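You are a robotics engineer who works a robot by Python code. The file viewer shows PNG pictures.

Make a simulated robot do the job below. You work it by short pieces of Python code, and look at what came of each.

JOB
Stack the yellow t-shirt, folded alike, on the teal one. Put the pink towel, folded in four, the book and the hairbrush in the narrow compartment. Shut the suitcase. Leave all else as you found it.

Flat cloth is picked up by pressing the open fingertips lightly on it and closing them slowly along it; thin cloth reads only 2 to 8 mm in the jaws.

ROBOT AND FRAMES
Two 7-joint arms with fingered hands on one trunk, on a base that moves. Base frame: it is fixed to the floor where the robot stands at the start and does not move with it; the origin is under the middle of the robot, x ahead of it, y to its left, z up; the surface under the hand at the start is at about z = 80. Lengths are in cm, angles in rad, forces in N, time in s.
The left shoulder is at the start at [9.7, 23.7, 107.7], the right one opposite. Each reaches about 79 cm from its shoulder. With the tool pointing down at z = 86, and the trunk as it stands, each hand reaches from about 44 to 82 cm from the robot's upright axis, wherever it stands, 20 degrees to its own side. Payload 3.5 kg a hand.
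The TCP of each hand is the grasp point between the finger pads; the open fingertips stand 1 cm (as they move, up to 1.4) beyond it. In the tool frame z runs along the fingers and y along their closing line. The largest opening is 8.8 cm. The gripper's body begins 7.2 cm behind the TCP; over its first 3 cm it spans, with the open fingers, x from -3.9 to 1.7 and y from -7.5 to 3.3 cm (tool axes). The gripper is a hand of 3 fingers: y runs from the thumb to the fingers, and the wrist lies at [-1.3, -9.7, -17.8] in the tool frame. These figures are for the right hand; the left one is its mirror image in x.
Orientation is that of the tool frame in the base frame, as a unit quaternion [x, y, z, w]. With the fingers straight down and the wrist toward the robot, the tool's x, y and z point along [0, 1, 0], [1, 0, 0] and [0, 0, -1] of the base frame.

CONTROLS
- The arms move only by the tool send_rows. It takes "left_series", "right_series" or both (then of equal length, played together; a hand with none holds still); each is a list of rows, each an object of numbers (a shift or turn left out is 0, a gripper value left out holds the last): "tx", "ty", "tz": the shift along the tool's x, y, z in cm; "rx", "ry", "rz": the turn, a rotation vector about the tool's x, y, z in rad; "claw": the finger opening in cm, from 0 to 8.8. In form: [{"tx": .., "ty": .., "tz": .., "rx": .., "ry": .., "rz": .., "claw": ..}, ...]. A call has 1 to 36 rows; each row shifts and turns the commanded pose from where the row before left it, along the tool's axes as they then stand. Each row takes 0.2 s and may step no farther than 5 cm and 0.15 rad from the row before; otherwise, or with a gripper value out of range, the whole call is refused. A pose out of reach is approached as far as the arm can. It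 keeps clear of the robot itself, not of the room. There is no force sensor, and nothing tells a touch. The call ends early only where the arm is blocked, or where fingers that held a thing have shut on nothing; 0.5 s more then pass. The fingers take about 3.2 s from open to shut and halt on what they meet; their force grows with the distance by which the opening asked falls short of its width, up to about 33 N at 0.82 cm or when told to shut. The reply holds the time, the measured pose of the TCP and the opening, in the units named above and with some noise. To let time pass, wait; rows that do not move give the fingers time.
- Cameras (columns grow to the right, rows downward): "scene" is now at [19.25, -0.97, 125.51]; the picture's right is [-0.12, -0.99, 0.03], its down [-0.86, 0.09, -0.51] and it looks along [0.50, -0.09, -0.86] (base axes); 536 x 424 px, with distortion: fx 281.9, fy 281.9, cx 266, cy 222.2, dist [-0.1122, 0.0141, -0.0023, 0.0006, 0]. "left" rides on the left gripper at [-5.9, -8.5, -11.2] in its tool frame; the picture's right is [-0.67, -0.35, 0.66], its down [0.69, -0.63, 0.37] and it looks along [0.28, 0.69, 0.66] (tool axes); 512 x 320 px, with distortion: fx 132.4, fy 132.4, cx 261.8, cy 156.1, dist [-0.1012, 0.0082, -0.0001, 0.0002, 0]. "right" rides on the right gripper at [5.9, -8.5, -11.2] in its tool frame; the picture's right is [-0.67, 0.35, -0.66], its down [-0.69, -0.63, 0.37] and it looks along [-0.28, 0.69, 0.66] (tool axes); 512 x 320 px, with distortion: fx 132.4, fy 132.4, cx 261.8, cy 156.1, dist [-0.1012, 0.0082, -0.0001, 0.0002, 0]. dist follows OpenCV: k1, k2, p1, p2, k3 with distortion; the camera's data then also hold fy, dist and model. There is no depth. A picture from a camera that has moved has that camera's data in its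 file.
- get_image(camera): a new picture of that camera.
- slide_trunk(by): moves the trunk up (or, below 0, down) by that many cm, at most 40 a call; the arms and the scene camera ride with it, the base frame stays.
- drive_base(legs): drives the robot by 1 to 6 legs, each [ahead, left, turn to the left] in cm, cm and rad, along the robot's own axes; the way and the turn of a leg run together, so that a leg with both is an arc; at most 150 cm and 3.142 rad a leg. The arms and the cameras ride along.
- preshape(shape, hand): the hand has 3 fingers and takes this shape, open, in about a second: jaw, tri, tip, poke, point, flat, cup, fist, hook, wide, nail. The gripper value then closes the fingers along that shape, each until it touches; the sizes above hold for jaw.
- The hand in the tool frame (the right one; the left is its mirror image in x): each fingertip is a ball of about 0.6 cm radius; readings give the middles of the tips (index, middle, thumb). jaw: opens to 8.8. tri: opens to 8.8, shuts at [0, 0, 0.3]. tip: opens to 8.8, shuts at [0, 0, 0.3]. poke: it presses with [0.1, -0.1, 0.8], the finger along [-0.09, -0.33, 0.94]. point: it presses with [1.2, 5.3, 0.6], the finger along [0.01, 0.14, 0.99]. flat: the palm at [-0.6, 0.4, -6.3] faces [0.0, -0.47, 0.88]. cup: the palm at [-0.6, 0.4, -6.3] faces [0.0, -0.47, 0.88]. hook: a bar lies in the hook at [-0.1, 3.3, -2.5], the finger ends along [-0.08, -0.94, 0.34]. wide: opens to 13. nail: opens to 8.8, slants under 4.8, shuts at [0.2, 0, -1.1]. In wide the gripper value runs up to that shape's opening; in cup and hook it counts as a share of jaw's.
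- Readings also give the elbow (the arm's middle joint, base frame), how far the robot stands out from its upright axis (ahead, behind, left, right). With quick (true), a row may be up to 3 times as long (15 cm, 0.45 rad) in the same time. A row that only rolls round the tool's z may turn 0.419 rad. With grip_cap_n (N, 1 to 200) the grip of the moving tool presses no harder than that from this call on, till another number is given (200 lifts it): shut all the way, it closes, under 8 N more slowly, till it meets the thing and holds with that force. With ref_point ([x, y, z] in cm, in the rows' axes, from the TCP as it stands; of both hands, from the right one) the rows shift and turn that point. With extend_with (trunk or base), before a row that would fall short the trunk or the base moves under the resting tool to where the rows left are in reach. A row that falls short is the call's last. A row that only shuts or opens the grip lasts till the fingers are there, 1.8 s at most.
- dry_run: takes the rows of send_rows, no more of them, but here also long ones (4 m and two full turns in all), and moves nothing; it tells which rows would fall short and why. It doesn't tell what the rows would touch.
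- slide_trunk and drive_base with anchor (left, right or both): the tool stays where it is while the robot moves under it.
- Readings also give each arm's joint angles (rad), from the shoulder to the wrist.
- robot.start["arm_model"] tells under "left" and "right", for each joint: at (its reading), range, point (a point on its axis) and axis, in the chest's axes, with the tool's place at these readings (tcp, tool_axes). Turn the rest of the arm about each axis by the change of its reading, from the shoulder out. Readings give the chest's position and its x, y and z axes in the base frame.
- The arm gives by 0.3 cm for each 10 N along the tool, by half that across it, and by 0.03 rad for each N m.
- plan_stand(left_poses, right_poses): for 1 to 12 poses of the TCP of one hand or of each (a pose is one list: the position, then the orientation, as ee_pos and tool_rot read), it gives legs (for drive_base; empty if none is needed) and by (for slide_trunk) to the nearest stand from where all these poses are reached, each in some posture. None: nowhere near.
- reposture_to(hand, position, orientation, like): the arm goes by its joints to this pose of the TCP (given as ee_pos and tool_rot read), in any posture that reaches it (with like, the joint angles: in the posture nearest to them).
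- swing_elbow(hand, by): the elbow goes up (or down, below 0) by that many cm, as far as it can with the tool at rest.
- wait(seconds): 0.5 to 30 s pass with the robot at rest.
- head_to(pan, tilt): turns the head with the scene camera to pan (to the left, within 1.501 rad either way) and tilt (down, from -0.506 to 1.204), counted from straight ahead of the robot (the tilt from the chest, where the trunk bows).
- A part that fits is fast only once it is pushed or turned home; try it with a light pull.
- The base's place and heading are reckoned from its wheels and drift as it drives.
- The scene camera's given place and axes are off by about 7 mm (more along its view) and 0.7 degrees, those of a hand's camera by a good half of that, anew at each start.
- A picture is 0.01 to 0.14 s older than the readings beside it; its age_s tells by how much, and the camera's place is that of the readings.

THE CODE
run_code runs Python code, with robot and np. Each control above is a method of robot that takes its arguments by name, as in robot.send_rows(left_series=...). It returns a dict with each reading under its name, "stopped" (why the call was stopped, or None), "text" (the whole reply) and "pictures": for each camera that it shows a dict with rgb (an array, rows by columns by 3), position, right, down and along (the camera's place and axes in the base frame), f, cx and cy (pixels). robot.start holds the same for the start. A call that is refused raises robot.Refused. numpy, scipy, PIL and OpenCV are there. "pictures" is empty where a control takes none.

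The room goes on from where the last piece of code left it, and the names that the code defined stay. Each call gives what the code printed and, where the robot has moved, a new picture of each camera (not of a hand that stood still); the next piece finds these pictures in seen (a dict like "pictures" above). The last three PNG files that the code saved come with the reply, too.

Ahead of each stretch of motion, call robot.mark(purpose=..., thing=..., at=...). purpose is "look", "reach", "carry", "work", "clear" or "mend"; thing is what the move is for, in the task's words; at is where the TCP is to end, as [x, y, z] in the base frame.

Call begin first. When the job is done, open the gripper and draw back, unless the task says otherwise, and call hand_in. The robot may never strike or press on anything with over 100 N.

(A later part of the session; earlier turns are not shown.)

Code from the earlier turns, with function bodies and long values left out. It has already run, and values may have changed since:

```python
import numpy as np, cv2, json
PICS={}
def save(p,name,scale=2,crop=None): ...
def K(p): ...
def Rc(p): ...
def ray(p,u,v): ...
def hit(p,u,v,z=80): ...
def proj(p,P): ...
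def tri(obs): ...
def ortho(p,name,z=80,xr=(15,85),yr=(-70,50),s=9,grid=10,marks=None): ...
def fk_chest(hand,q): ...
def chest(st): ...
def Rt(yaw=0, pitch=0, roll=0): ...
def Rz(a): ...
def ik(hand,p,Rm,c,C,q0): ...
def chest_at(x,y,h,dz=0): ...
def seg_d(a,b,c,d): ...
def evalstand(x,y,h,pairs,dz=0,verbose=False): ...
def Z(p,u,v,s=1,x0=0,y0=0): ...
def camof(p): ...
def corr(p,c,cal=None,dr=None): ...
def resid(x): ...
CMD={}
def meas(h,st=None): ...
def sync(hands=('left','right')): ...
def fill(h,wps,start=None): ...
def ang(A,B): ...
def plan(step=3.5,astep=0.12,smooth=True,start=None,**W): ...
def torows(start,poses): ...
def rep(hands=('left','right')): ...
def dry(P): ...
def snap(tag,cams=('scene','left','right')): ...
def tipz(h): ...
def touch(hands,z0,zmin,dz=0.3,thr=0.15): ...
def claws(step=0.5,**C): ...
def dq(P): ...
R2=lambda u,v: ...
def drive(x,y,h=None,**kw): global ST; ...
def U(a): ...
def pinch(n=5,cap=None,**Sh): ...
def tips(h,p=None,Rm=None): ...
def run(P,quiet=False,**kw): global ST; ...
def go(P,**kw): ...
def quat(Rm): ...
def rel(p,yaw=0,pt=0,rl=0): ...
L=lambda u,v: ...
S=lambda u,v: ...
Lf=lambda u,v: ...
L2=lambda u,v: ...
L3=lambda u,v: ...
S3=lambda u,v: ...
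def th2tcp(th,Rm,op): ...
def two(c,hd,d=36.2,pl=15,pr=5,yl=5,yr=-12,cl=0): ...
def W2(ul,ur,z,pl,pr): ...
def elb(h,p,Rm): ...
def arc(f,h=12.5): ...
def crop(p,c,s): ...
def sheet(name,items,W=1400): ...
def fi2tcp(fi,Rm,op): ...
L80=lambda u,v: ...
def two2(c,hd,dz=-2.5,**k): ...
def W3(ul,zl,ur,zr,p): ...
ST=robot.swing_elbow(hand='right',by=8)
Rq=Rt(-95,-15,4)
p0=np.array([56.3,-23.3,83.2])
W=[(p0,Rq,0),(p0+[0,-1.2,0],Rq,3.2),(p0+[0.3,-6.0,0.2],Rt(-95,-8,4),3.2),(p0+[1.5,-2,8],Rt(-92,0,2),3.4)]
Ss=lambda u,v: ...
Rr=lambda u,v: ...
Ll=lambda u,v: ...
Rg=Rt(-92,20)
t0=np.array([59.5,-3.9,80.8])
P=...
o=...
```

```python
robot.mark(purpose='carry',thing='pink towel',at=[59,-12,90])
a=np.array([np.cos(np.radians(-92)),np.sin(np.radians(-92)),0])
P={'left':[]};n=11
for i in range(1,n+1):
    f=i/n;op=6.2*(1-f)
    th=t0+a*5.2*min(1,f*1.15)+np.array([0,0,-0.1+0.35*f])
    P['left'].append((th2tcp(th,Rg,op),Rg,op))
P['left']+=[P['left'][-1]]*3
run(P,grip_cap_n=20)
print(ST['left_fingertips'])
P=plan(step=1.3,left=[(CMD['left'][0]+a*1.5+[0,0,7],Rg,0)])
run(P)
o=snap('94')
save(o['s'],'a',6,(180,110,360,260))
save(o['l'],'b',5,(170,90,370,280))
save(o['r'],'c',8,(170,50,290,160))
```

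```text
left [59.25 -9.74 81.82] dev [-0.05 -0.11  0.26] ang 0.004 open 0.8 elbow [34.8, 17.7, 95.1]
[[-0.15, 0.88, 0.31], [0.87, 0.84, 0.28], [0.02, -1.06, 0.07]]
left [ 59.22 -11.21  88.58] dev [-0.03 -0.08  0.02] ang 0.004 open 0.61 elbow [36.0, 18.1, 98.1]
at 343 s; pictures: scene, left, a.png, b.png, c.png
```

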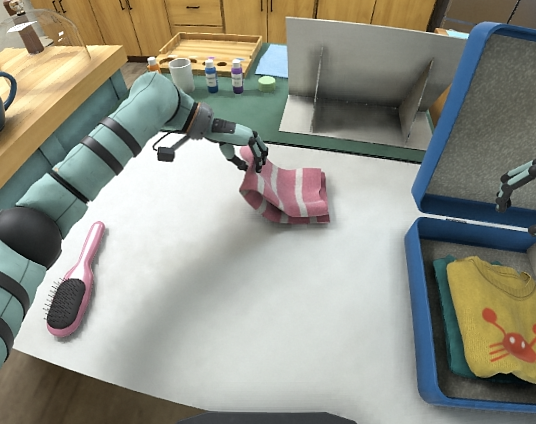

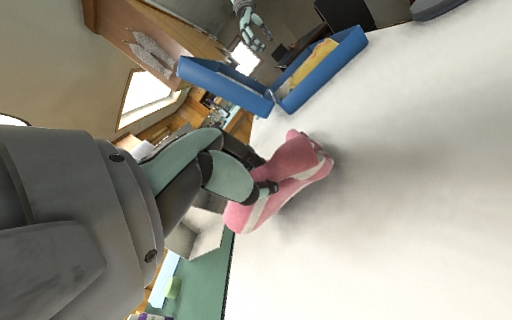

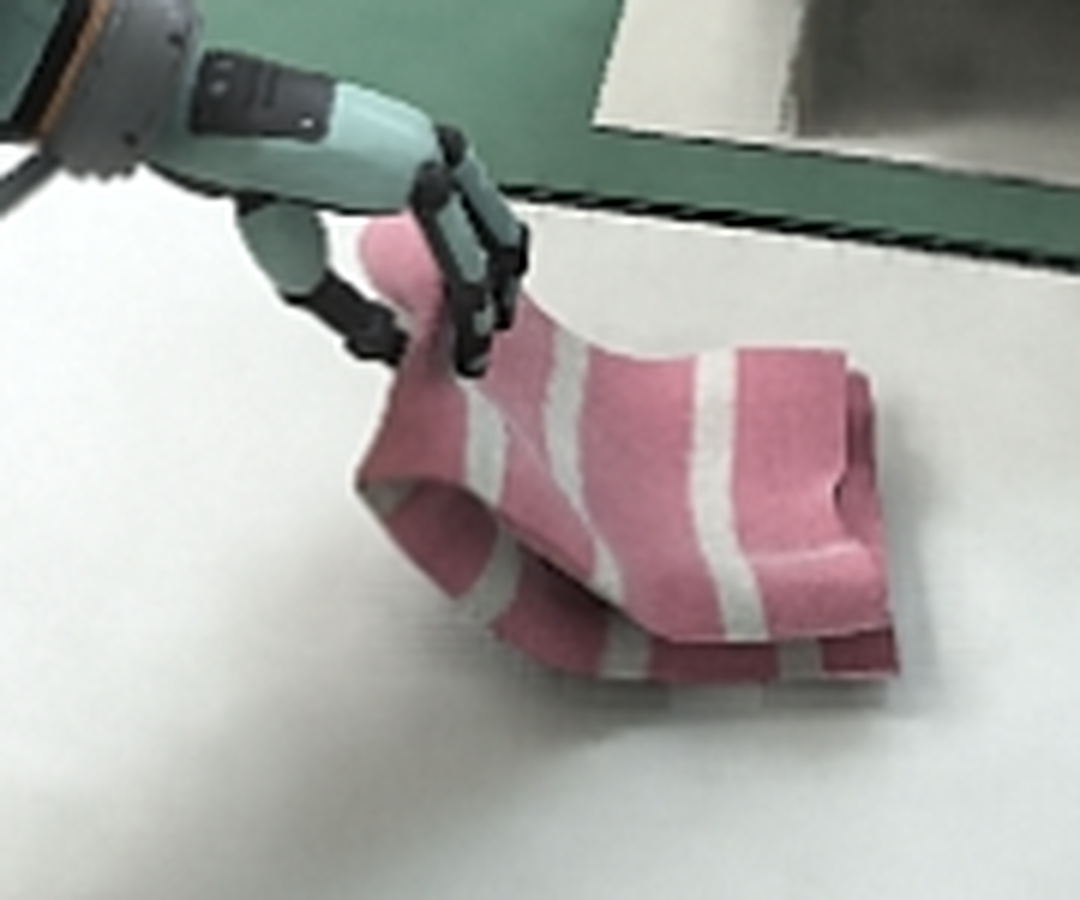

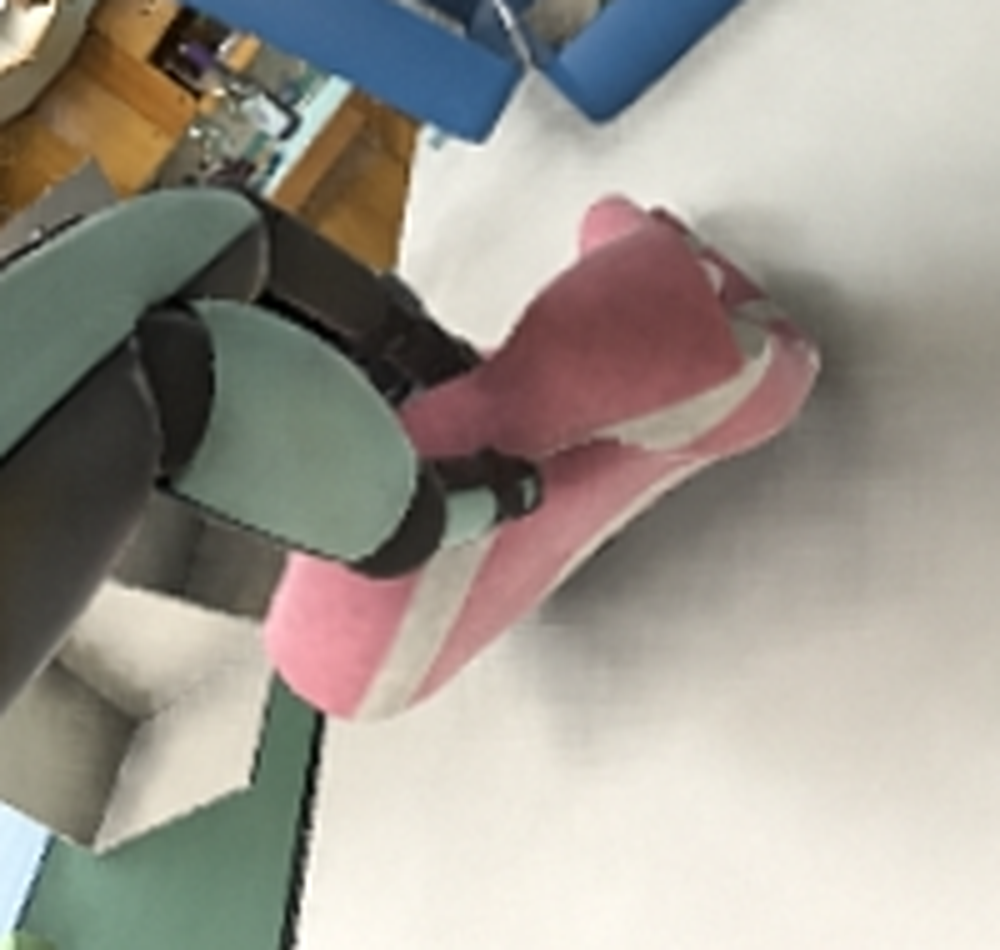

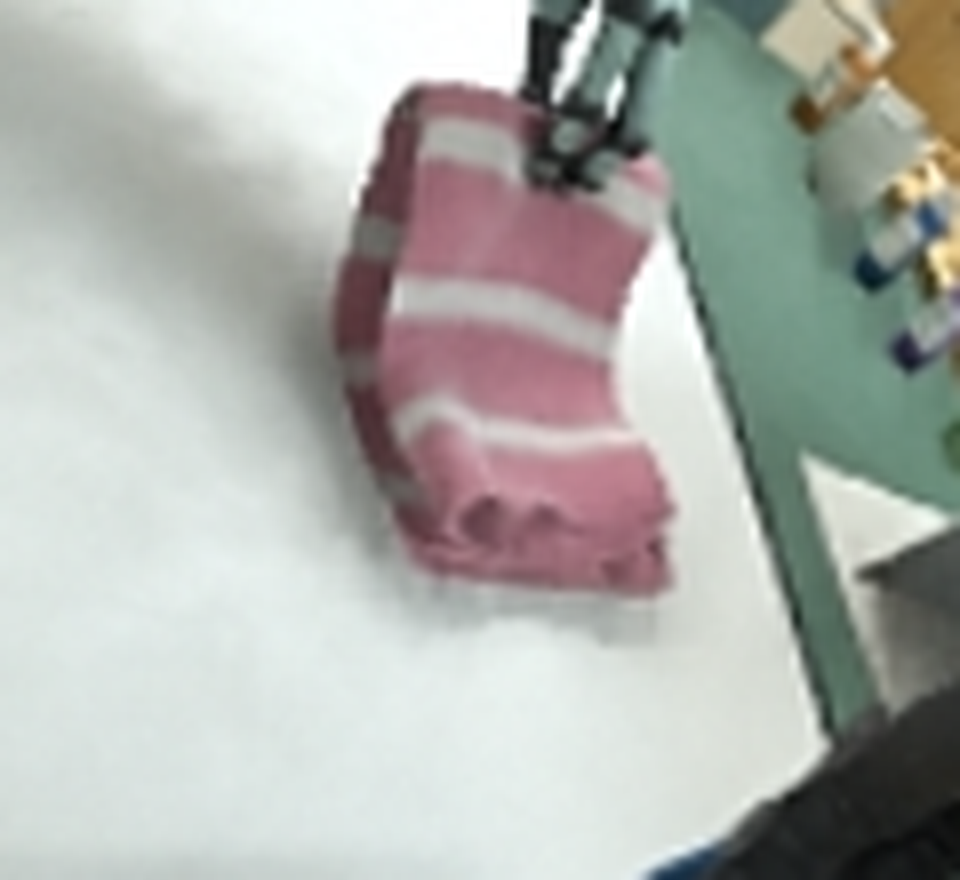

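```python
robot.mark(purpose='carry',thing='pink towel',at=[49,-4,109])
W=[((58.5,-15,97),Rt(-88,20),0),((55,-12,105),Rt(-60,22),0),((49,-4,109.5),Rt(-8,22),0)]
P=plan(step=2.2,astep=0.09,left=W)
if go(P):
    o=snap('95')
    save(o['s'],'a',2)
    ST=robot.head_to(pan=-1.3,tilt=0.75)
    o2=snap('96',['scene'])
    save(o2['s'],'b',2)
    ortho(o2['s'],'c',0,(-90,90),(-220,-20),4.5,20)
```

```text
left [ 48.95  -4.02 109.5 ] dev [-0.05 -0.02  0.  ] ang 0.006 open 0.35 elbow [31.1, 27.9, 118.2]
at 350 s; pictures: scene, left, a.png, b.png, c.png
```

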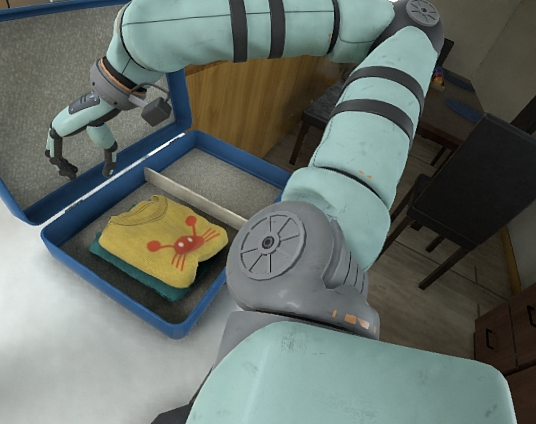

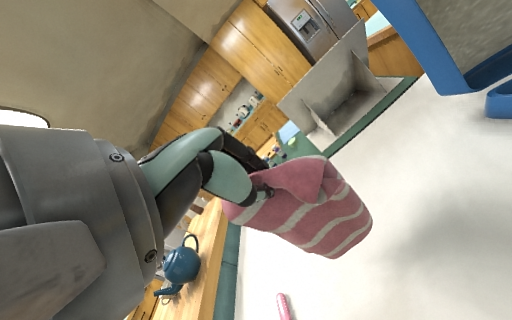

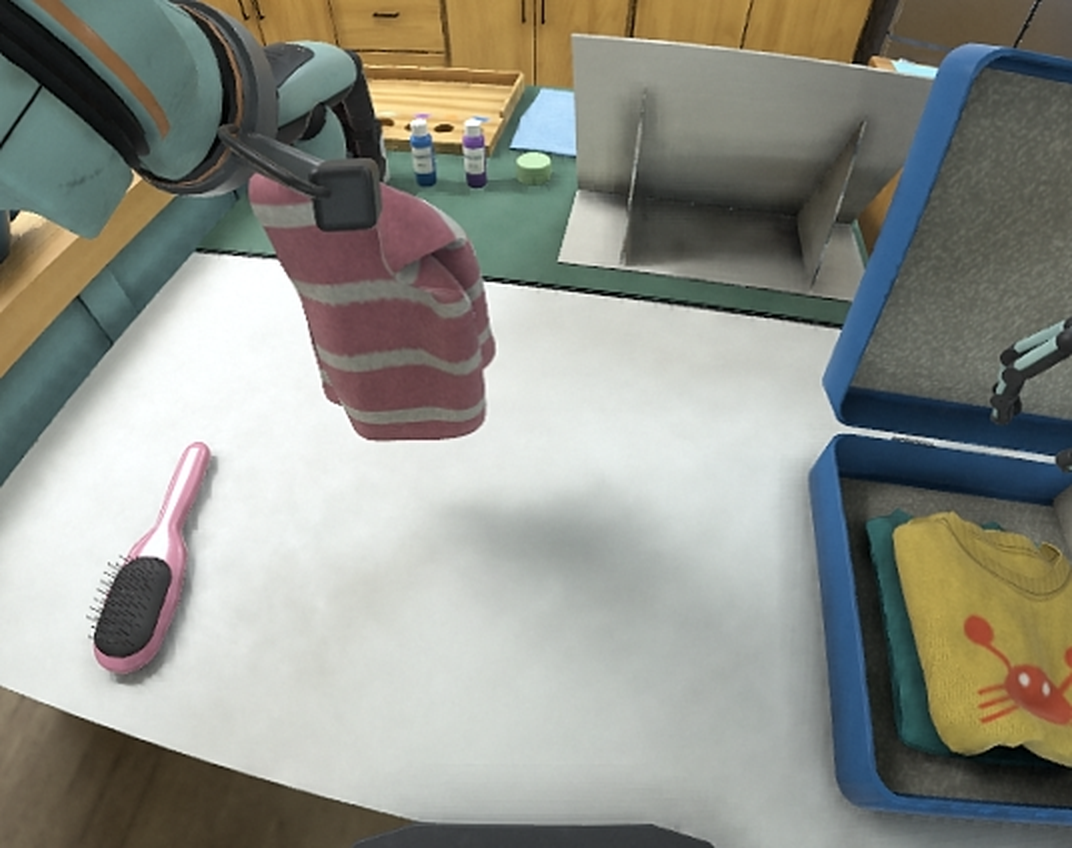

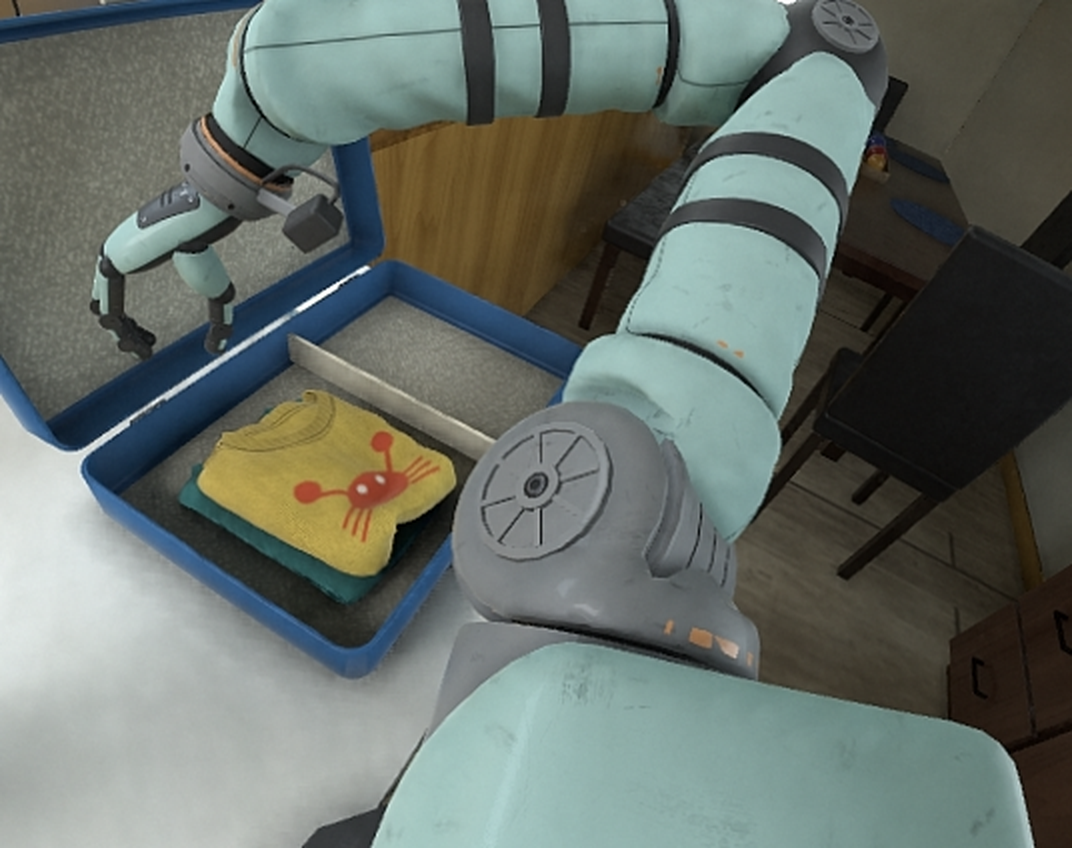

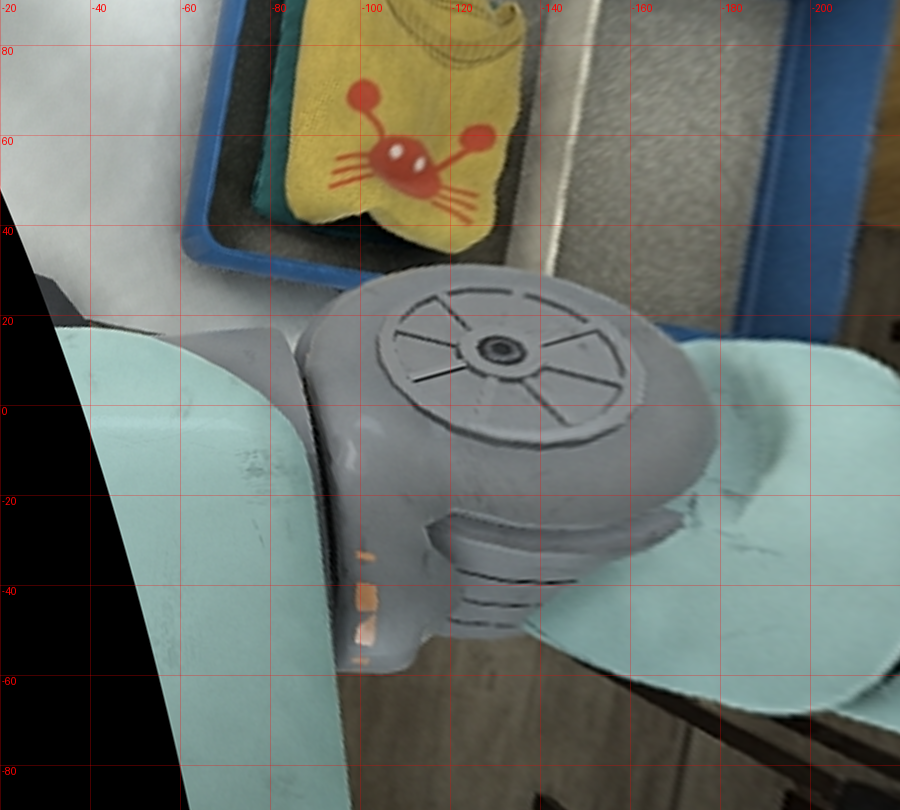

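```python
p=o2['s']
for n_,q_ in [('chair leg',(843,575)),('chair leg2',(755,520)),('chair leg3',(858,500)),('cabinet',(950,640)),('cab2',(950,715)),('far chair',(583,327)),('island',(525,315))]: print(n_,np.round(hit(*Z(p,*q_,2),0)))
print('chair back top', np.round(hit(*Z(p,970,228,2),95)), np.round(hit(*Z(p,830,425,2),45)))
print(ST['stands out'])
for k in ['l93','l94','l88','l89']:
    print(k,np.round(PICS[k]['position'],1))
sheet('a',[('l93',(235,80,285,120),12),('l89',(215,55,265,95),12),('l88',(225,60,275,100),12)],1300)
```

```text
chair leg [ -88. -140.    0.]
chair leg2 [ -58. -149.    0.]
chair leg3 [ -99. -177.    0.]
cabinet [-126. -129.    0.]
cab2 [-120. -103.    0.]
far chair [  17. -219.    0.]
island [  40. -213.    0.]
chair back top [ -68. -178.   95.] [ -55. -147.   45.]
[54.0, 25.0, 48.0, 57.0]
l93 [53.9  4.8 90. ]
l94 [53.8  0.9 96.3]
l88 [55.1 23.1 94.8]
l89 [55.5 23.4 91.4]
at 350 s; pictures: a.png
```

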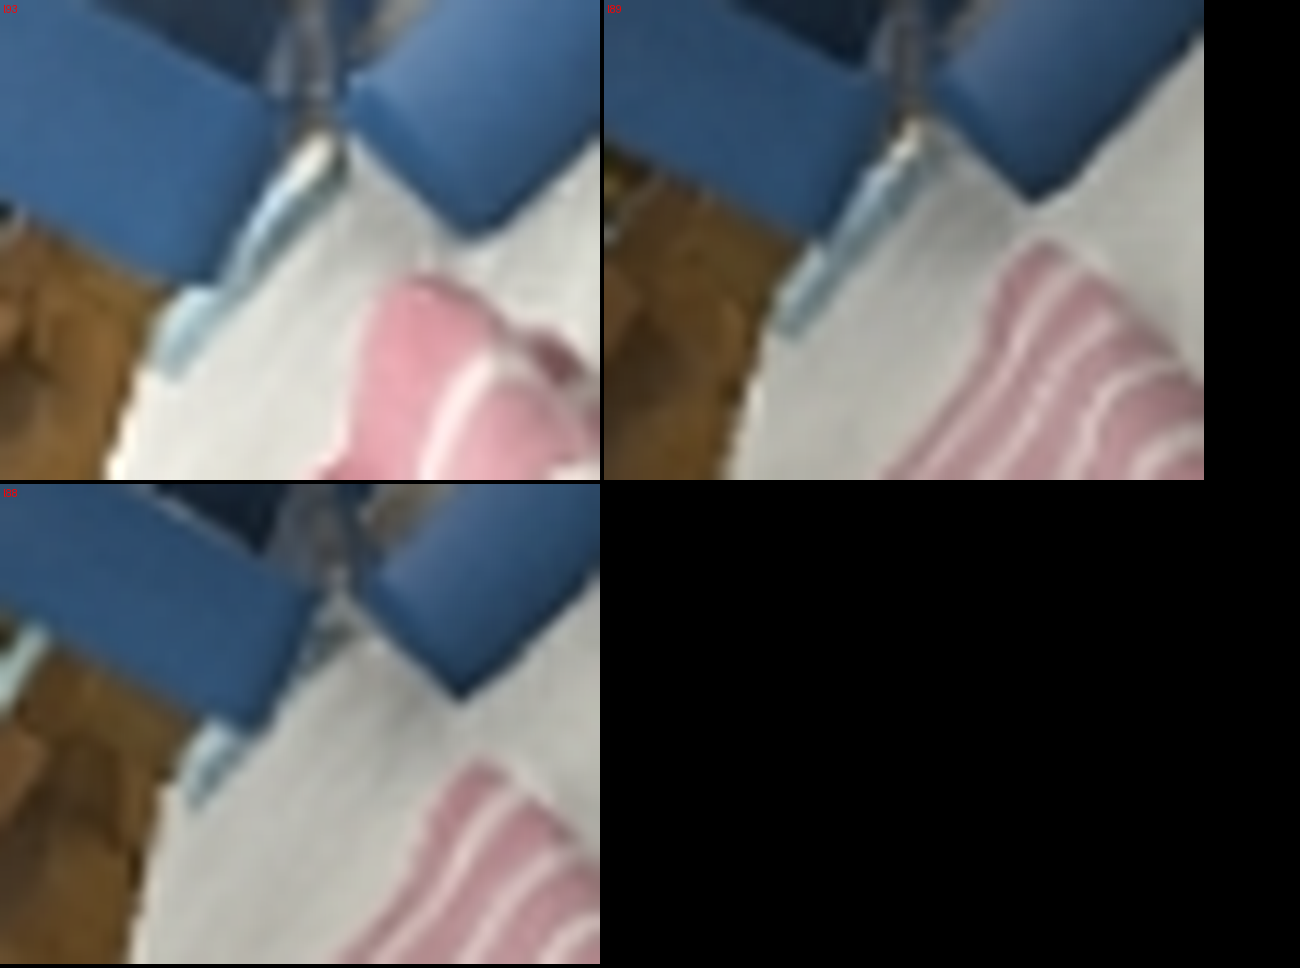

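```python
robot.mark(purpose='carry',thing='pink towel',at=[24,-73,109])
ST=robot.head_to(pan=0.0,tilt=0.8)
drive(-27.5,-76,-0.16)
CMD['left']=(CMD['left'][0],CMD['left'][1],0.0)
rep()
o=snap('97')
save(o['s'],'a',2)
save(o['r'],'b',2)
save(o['l'],'c',2)
```

```text
None [-27.31, -76.75, -0.163]
left [ 23.95 -75.44 109.51] dev [0. 0. 0.] ang 0.000 open 0.31 elbow [11.4, -41.0, 118.2]
right [   7.09 -115.66  100.06] dev [0. 0. 0.] ang 0.000 open 3.46 elbow [-29.2, -126.9, 123.0]
at 357 s; pictures: scene, right, left, a.png, b.png, c.png
```

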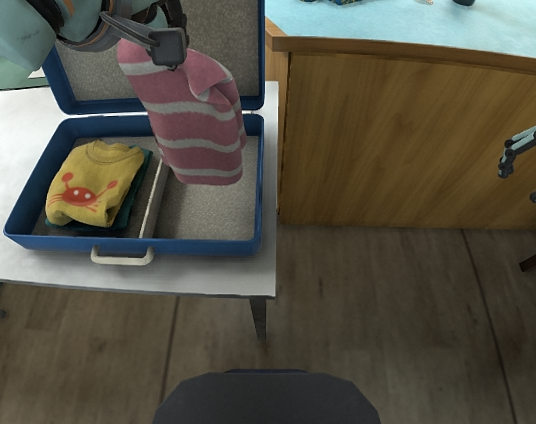

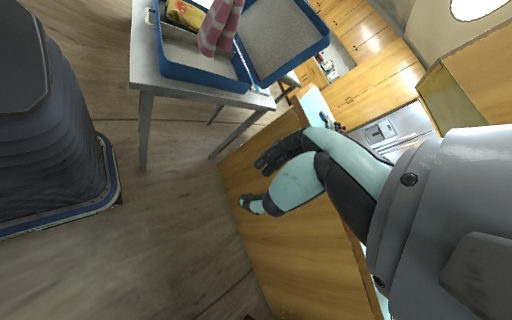

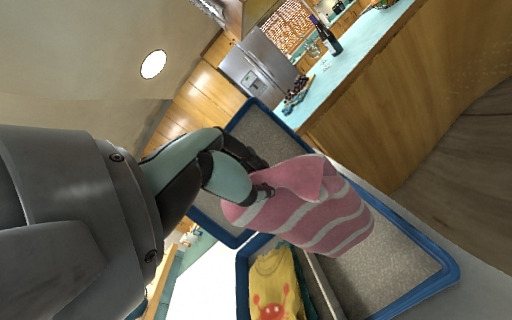

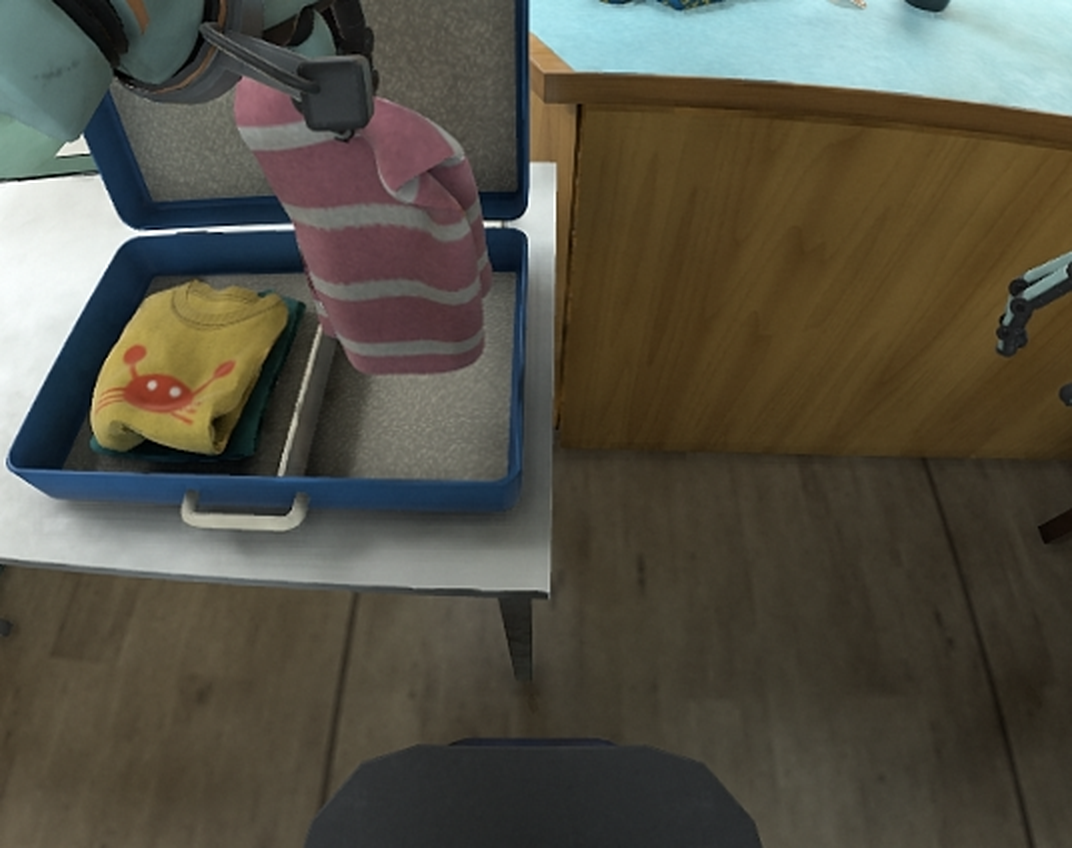

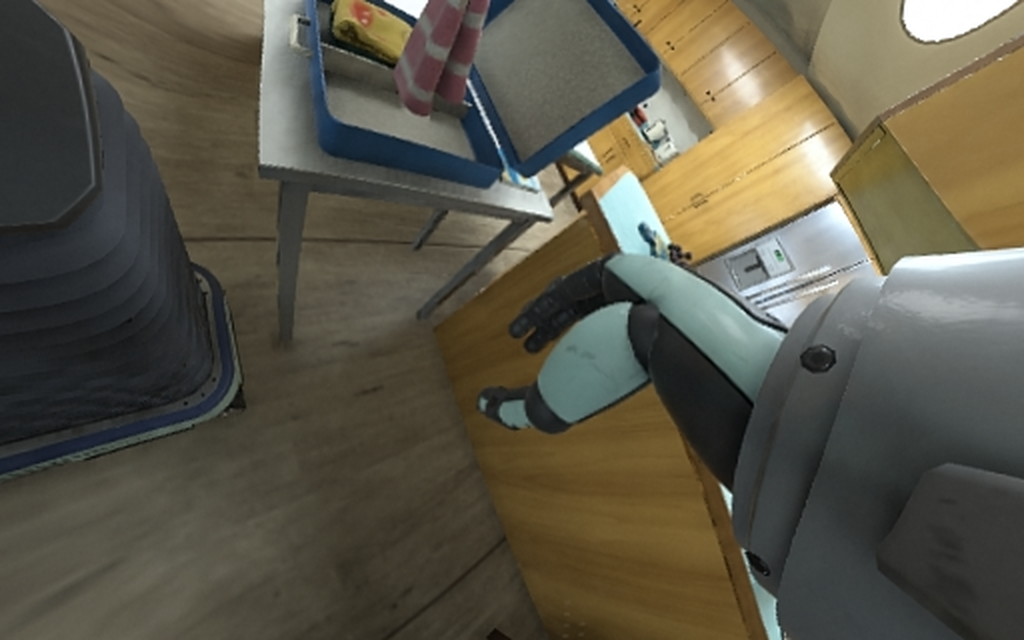

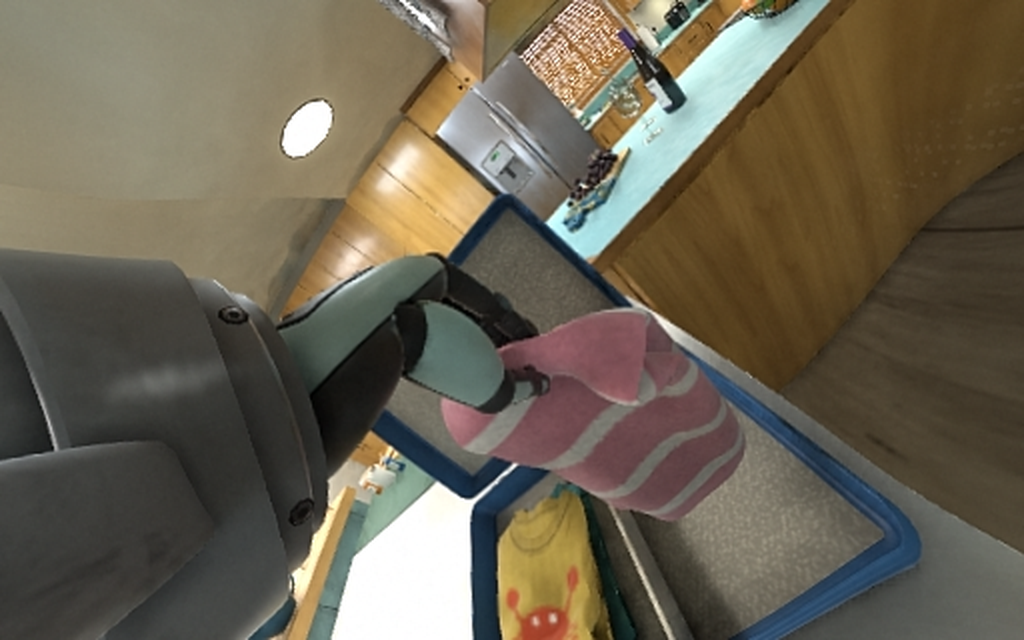

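```python
S2=lambda u,v:Z(o['s'],u,v,2);L2=lambda u,v:Z(o['l'],u,v,2);R2=lambda u,v:Z(o['r'],u,v,2)
print('table corner',tri([S2(550,592),R2(259,165)]),hit(*S2(550,592),80))
print('table far corner',tri([S2(556,162),R2(553,218)]),hit(*S2(556,162),80))
print('towel bottom right',tri([S2(484,360),L2(745,450),R2(425,113)]))
print('towel bottom left',tri([S2(357,370),L2(675,520)]))
ortho(o['s'],'a',86.8,(5,55),(-95,-30),14,5)
save(o['r'],'b',7,(180,0,300,120))
ortho(o['s'],'c',81,(5,55),(-95,-30),14,5)
```

```text
table corner (array([  3.96011684, -83.53865744,  79.90548517]), [0.9, 0.7]) [  4.09213917 -83.52641065  80.        ]
table far corner (array([ 61.54338262, -94.4719437 ,  80.07648368]), [1.7, 0.8]) [ 62.45380568 -94.7297374   80.        ]
towel bottom right (array([ 22.8850011 , -80.58015319,  88.26256434]), [3.1, 7.2, 5.2])
towel bottom left (array([ 22.32948954, -70.69942918,  89.08874494]), [2.6, 2.4])
at 357 s; pictures: a.png, b.png, c.png
```

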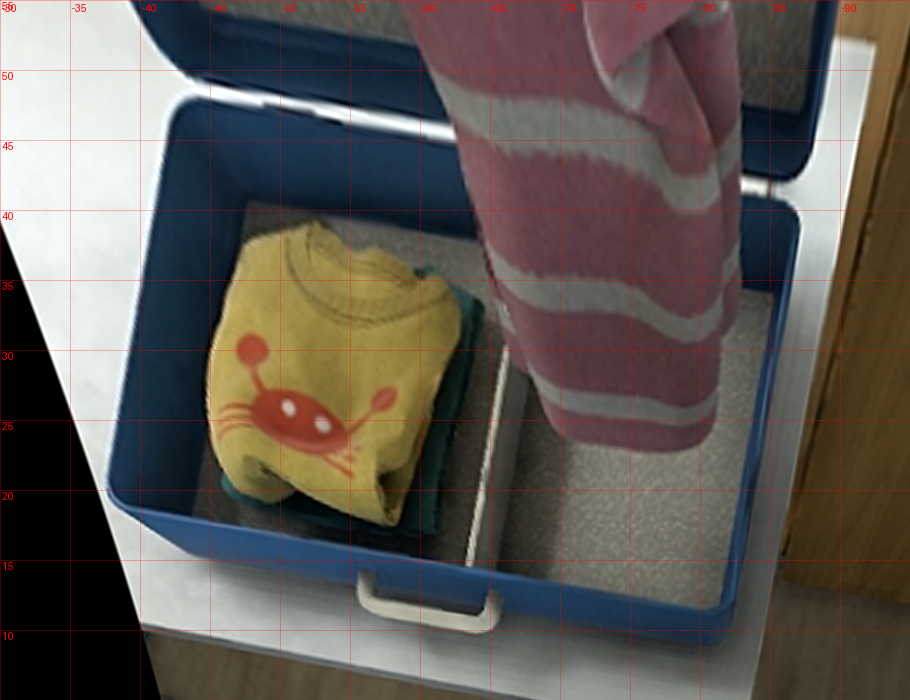

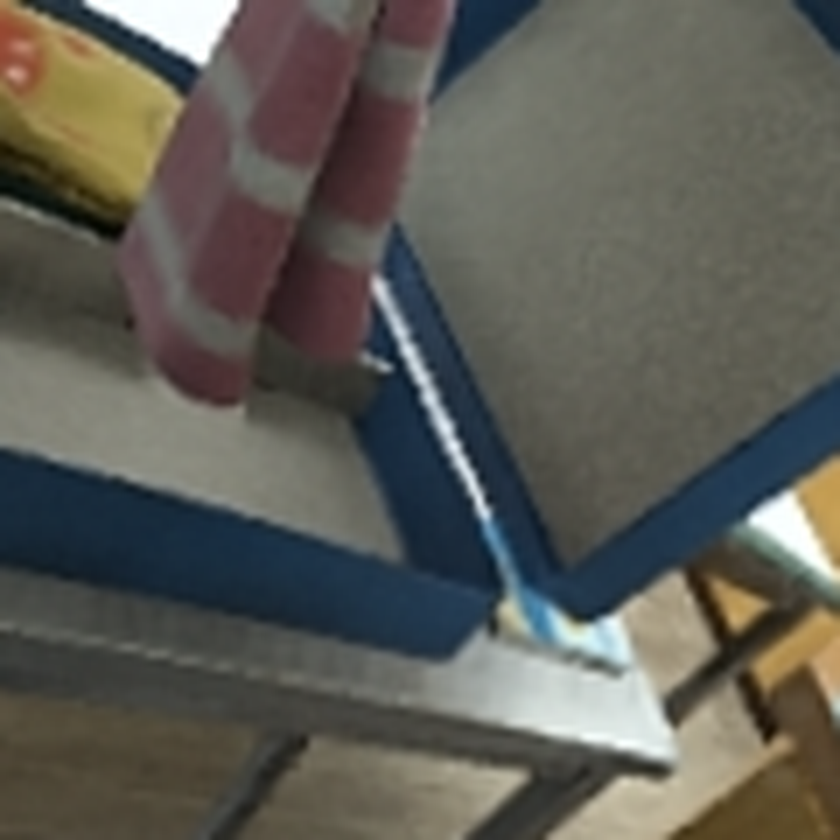

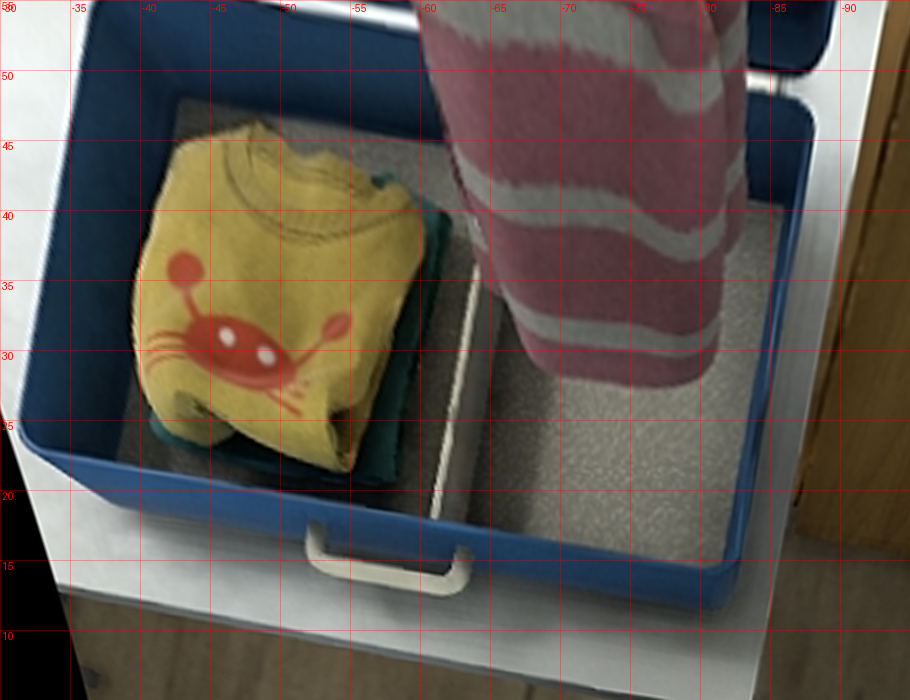

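```python
hd=-9.5
u=np.array([np.cos(np.radians(hd)),np.sin(np.radians(hd)),0]);v=np.array([-u[1],u[0],0])
Cc=np.array([27.5,-74.8,0])
def cp(a_,b_,z): return Cc+a_*u+b_*v+[0,0,z]
robot.mark(purpose='carry',thing='pink towel',at=[float(x) for x in cp(-7.8,0,83.5)])
W=[(cp(8,0.3,109),Rt(hd-3,20),0),(cp(10.3,0.3,103.8),Rt(hd-3,20),0),(cp(7.5,0.3,100),Rt(hd-3,20),0),(cp(1.5,0.3,95.5),Rt(hd-3,17),0)]
P=plan(step=[2,1.5,1.5,1.6],left=W)
if go(P):
    o=snap('98')
    save(o['s'],'a',4,(60,40,300,280))
    save(o['r'],'b',6,(150,0,300,120))
    save(o['l'],'c',3,(200,100,512,320))
```

```text
left [ 29.02 -74.71  95.54] dev [-0.01  0.04  0.04] ang 0.004 open 0.24 elbow [13.4, -41.5, 109.1]
at 361 s; pictures: scene, left, a.png, b.png, c.png
```

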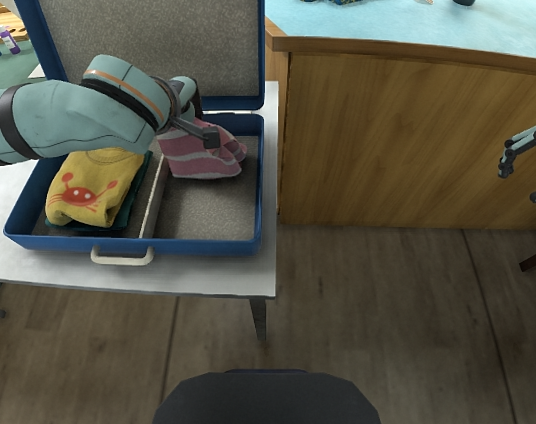

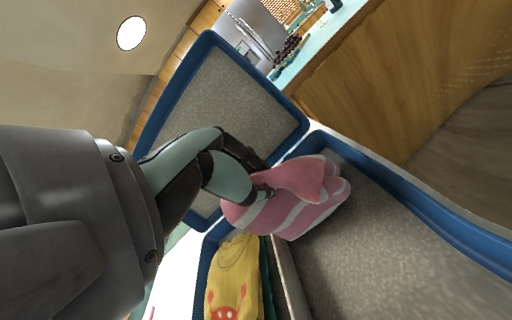

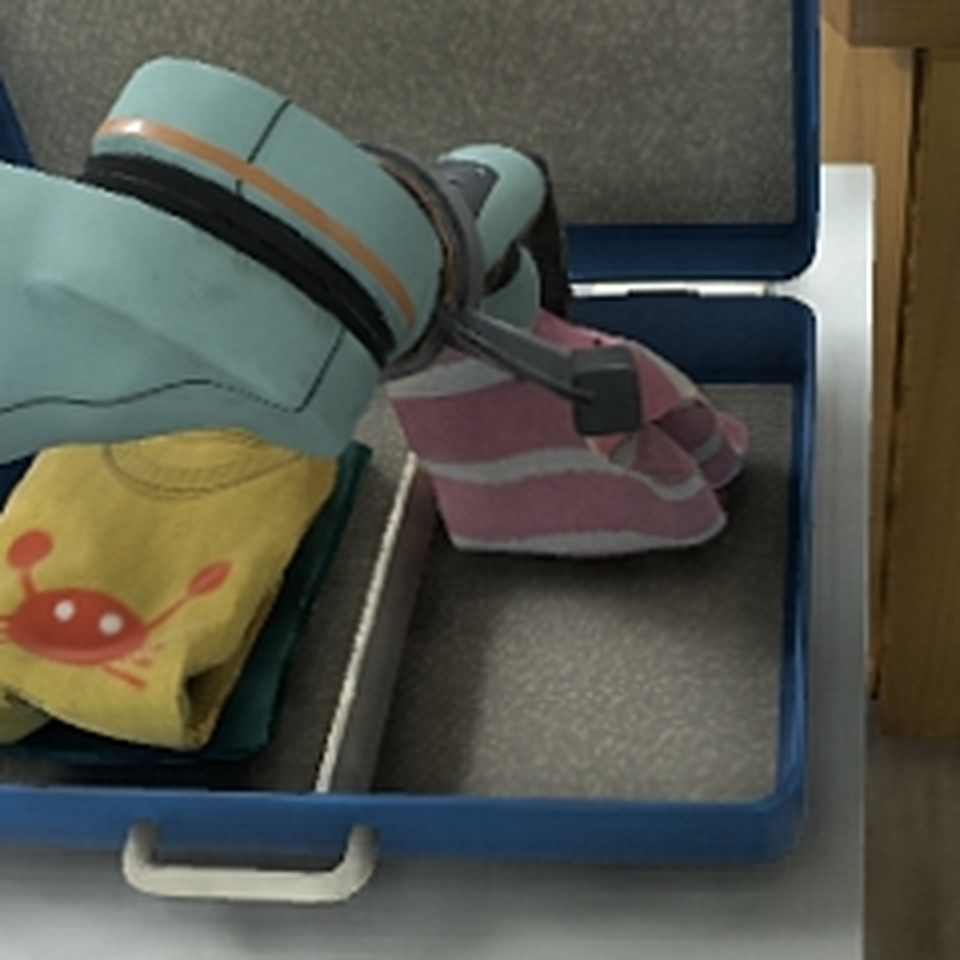

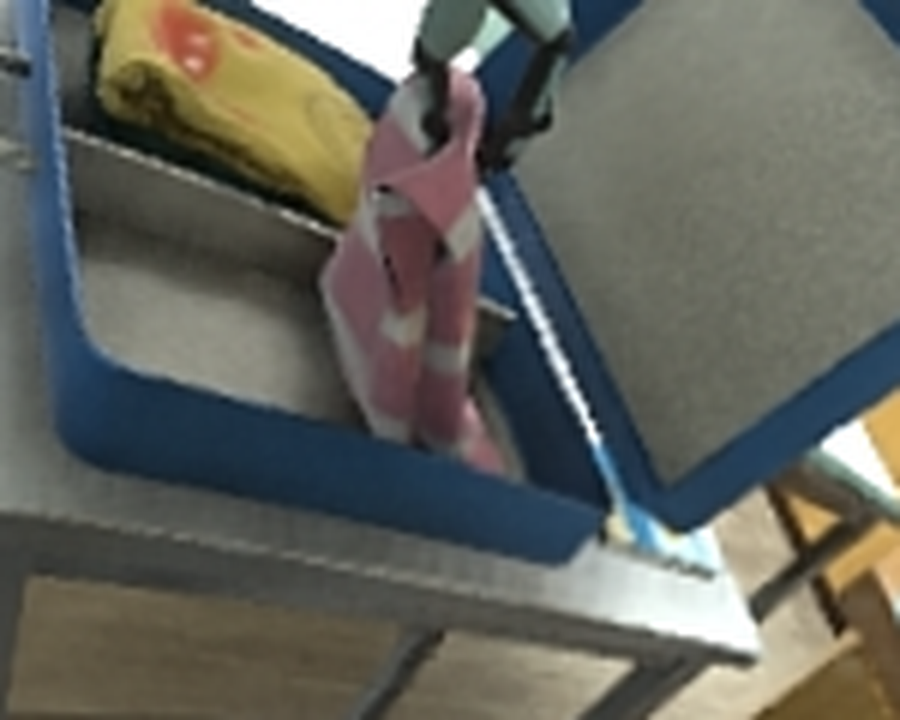

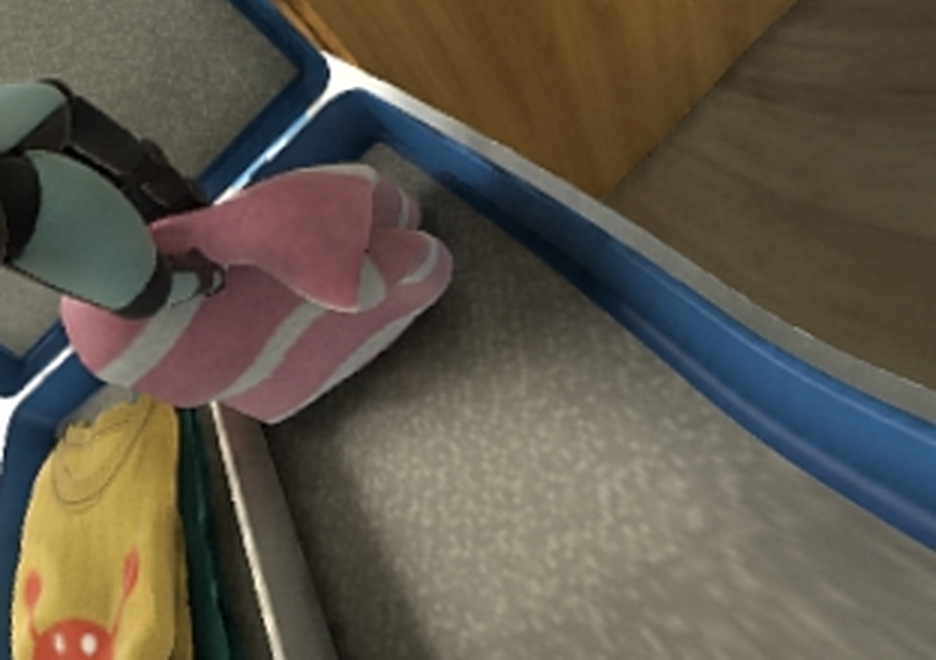

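```python
W=[(cp(-4.5,0.2,90.5),Rt(hd-2,15),0),(cp(-8.3,0.1,85.5),Rt(hd-2,12),0)]
P=plan(step=1.5,left=W)
if go(P):
    o=snap('99')
    save(o['s'],'a',5,(100,90,300,280))
    save(o['r'],'b',7,(150,0,280,110))
    save(o['l'],'c',4,(200,80,420,280))
```

```text
left [ 19.32 -73.3   85.47] dev [-0.01  0.03 -0.03] ang 0.003 open 0.23 elbow [12.9, -41.5, 103.6]
at 364 s; pictures: scene, left, a.png, b.png, c.png
```

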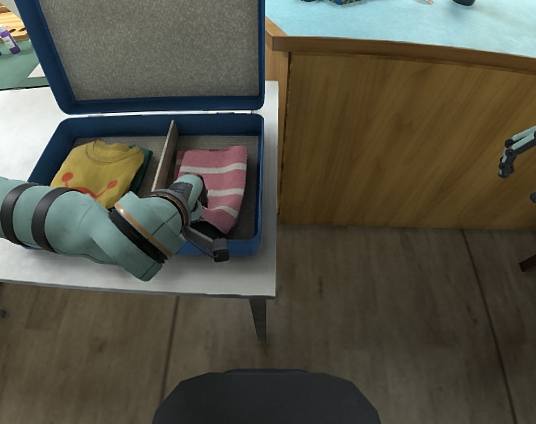

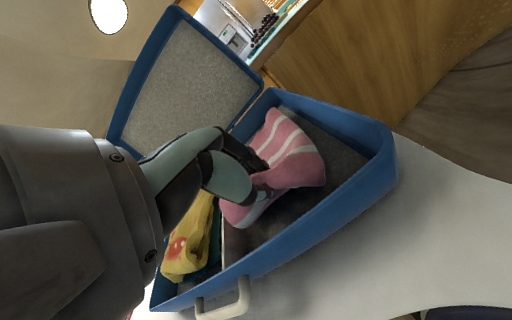

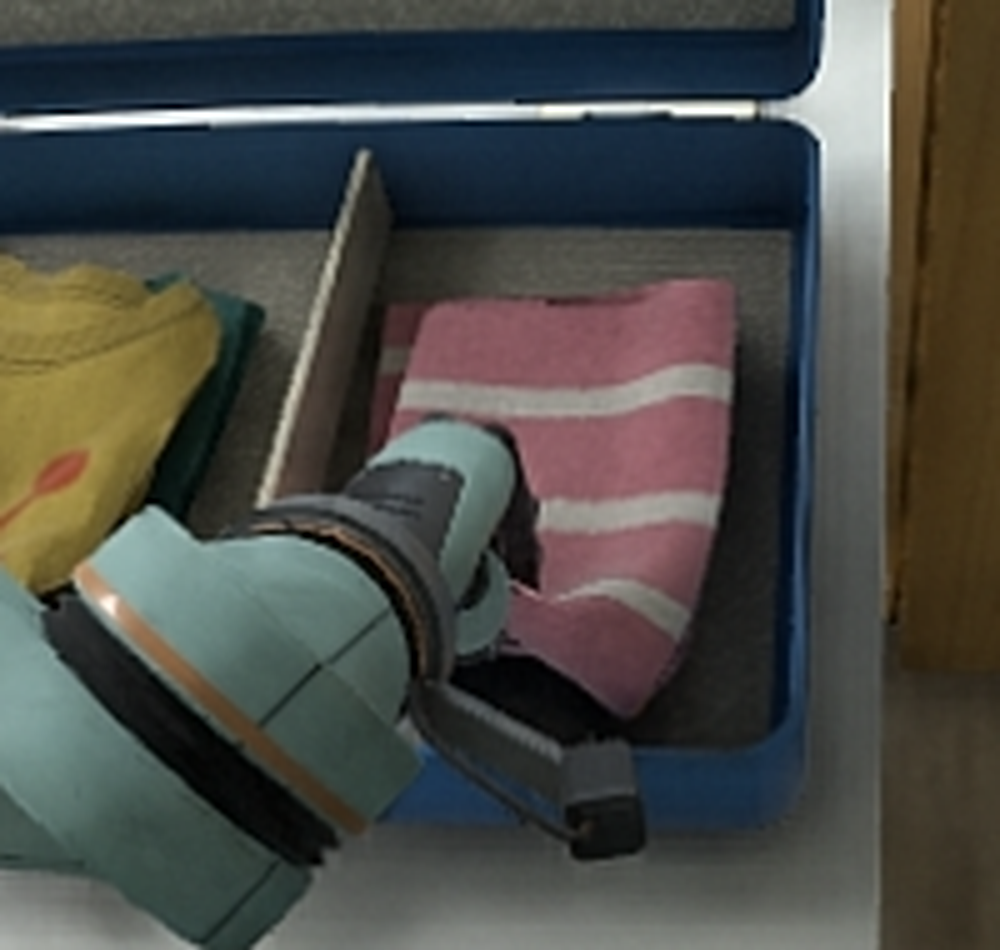

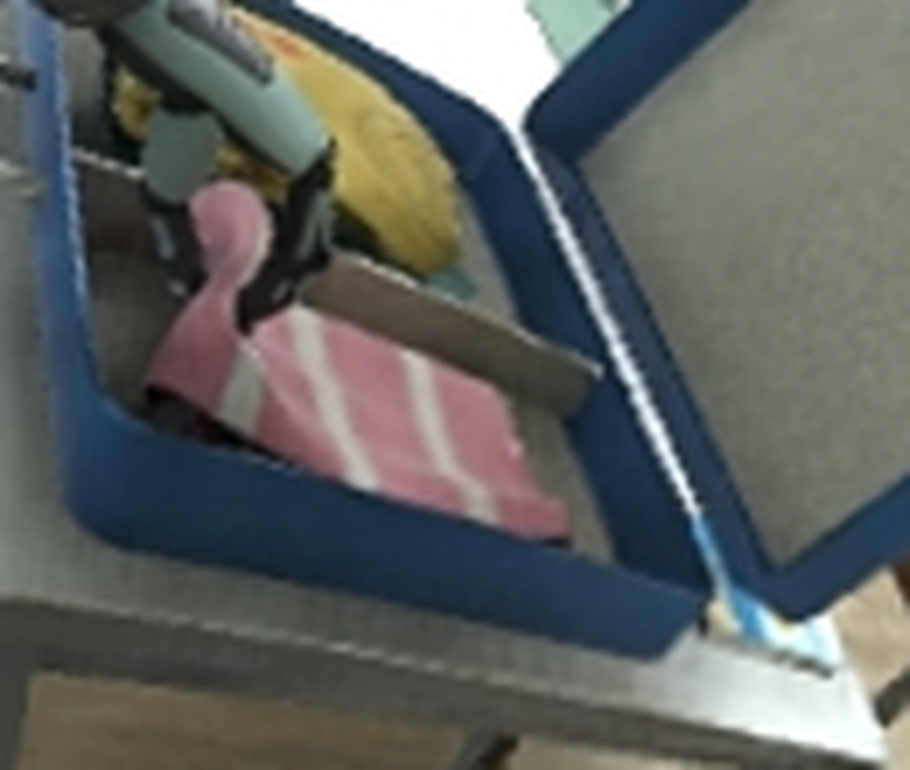

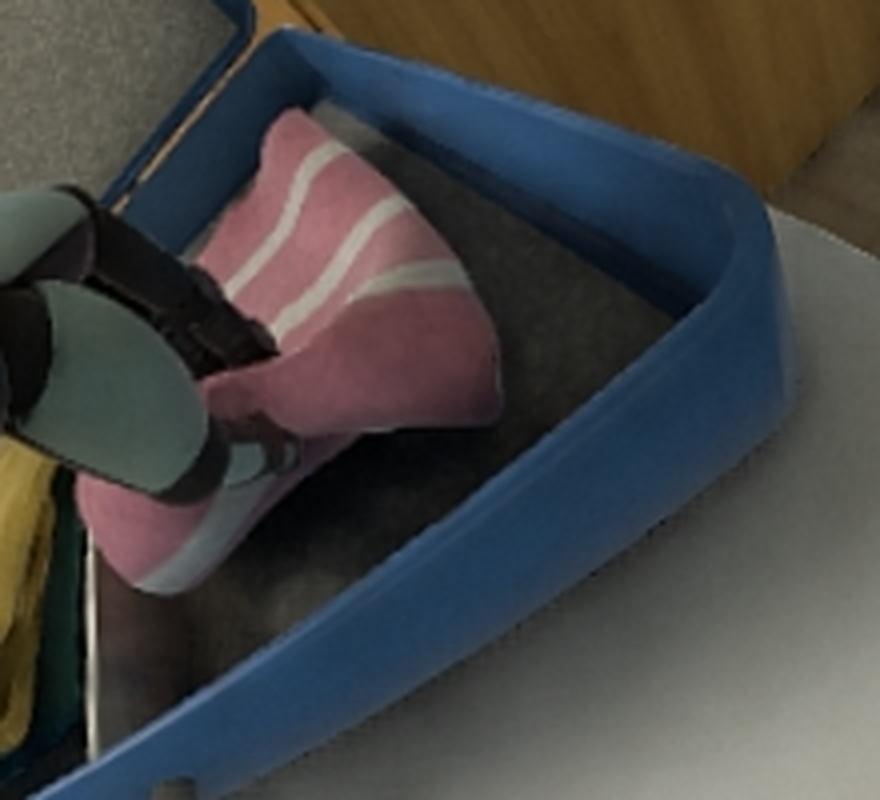

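```python
robot.mark(purpose='clear',thing='pink towel',at=[float(x) for x in cp(-9,6,100)])
W=[(cp(-8.3,0.1,83.2),Rt(hd-2,10),0),(cp(-8.6,0.1,83.4),Rt(hd-2,7),3.6),(cp(-9.6,0.1,86.5),Rt(hd-2,7),4.4),(cp(-10.5,0.5,90),Rt(hd-2,7),4.4),(cp(-8,10,101),Rt(hd-5,5),4.4)]
P=plan(step=[1.0,0.08,1.0,1.5,2.8],smooth=False,left=W)
if go(P):
    o=snap('100')
    save(o['s'],'a',5,(100,90,300,280))
    save(o['r'],'b',7,(150,0,280,110))
    save(o['l'],'c',3,(200,80,512,320))
```

```text
left [ 21.24 -63.52 101.09] dev [-0.02  0.1   0.09] ang 0.004 open 4.26 elbow [7.6, -33.9, 105.2]
at 368 s; pictures: scene, left, a.png, b.png, c.png
```

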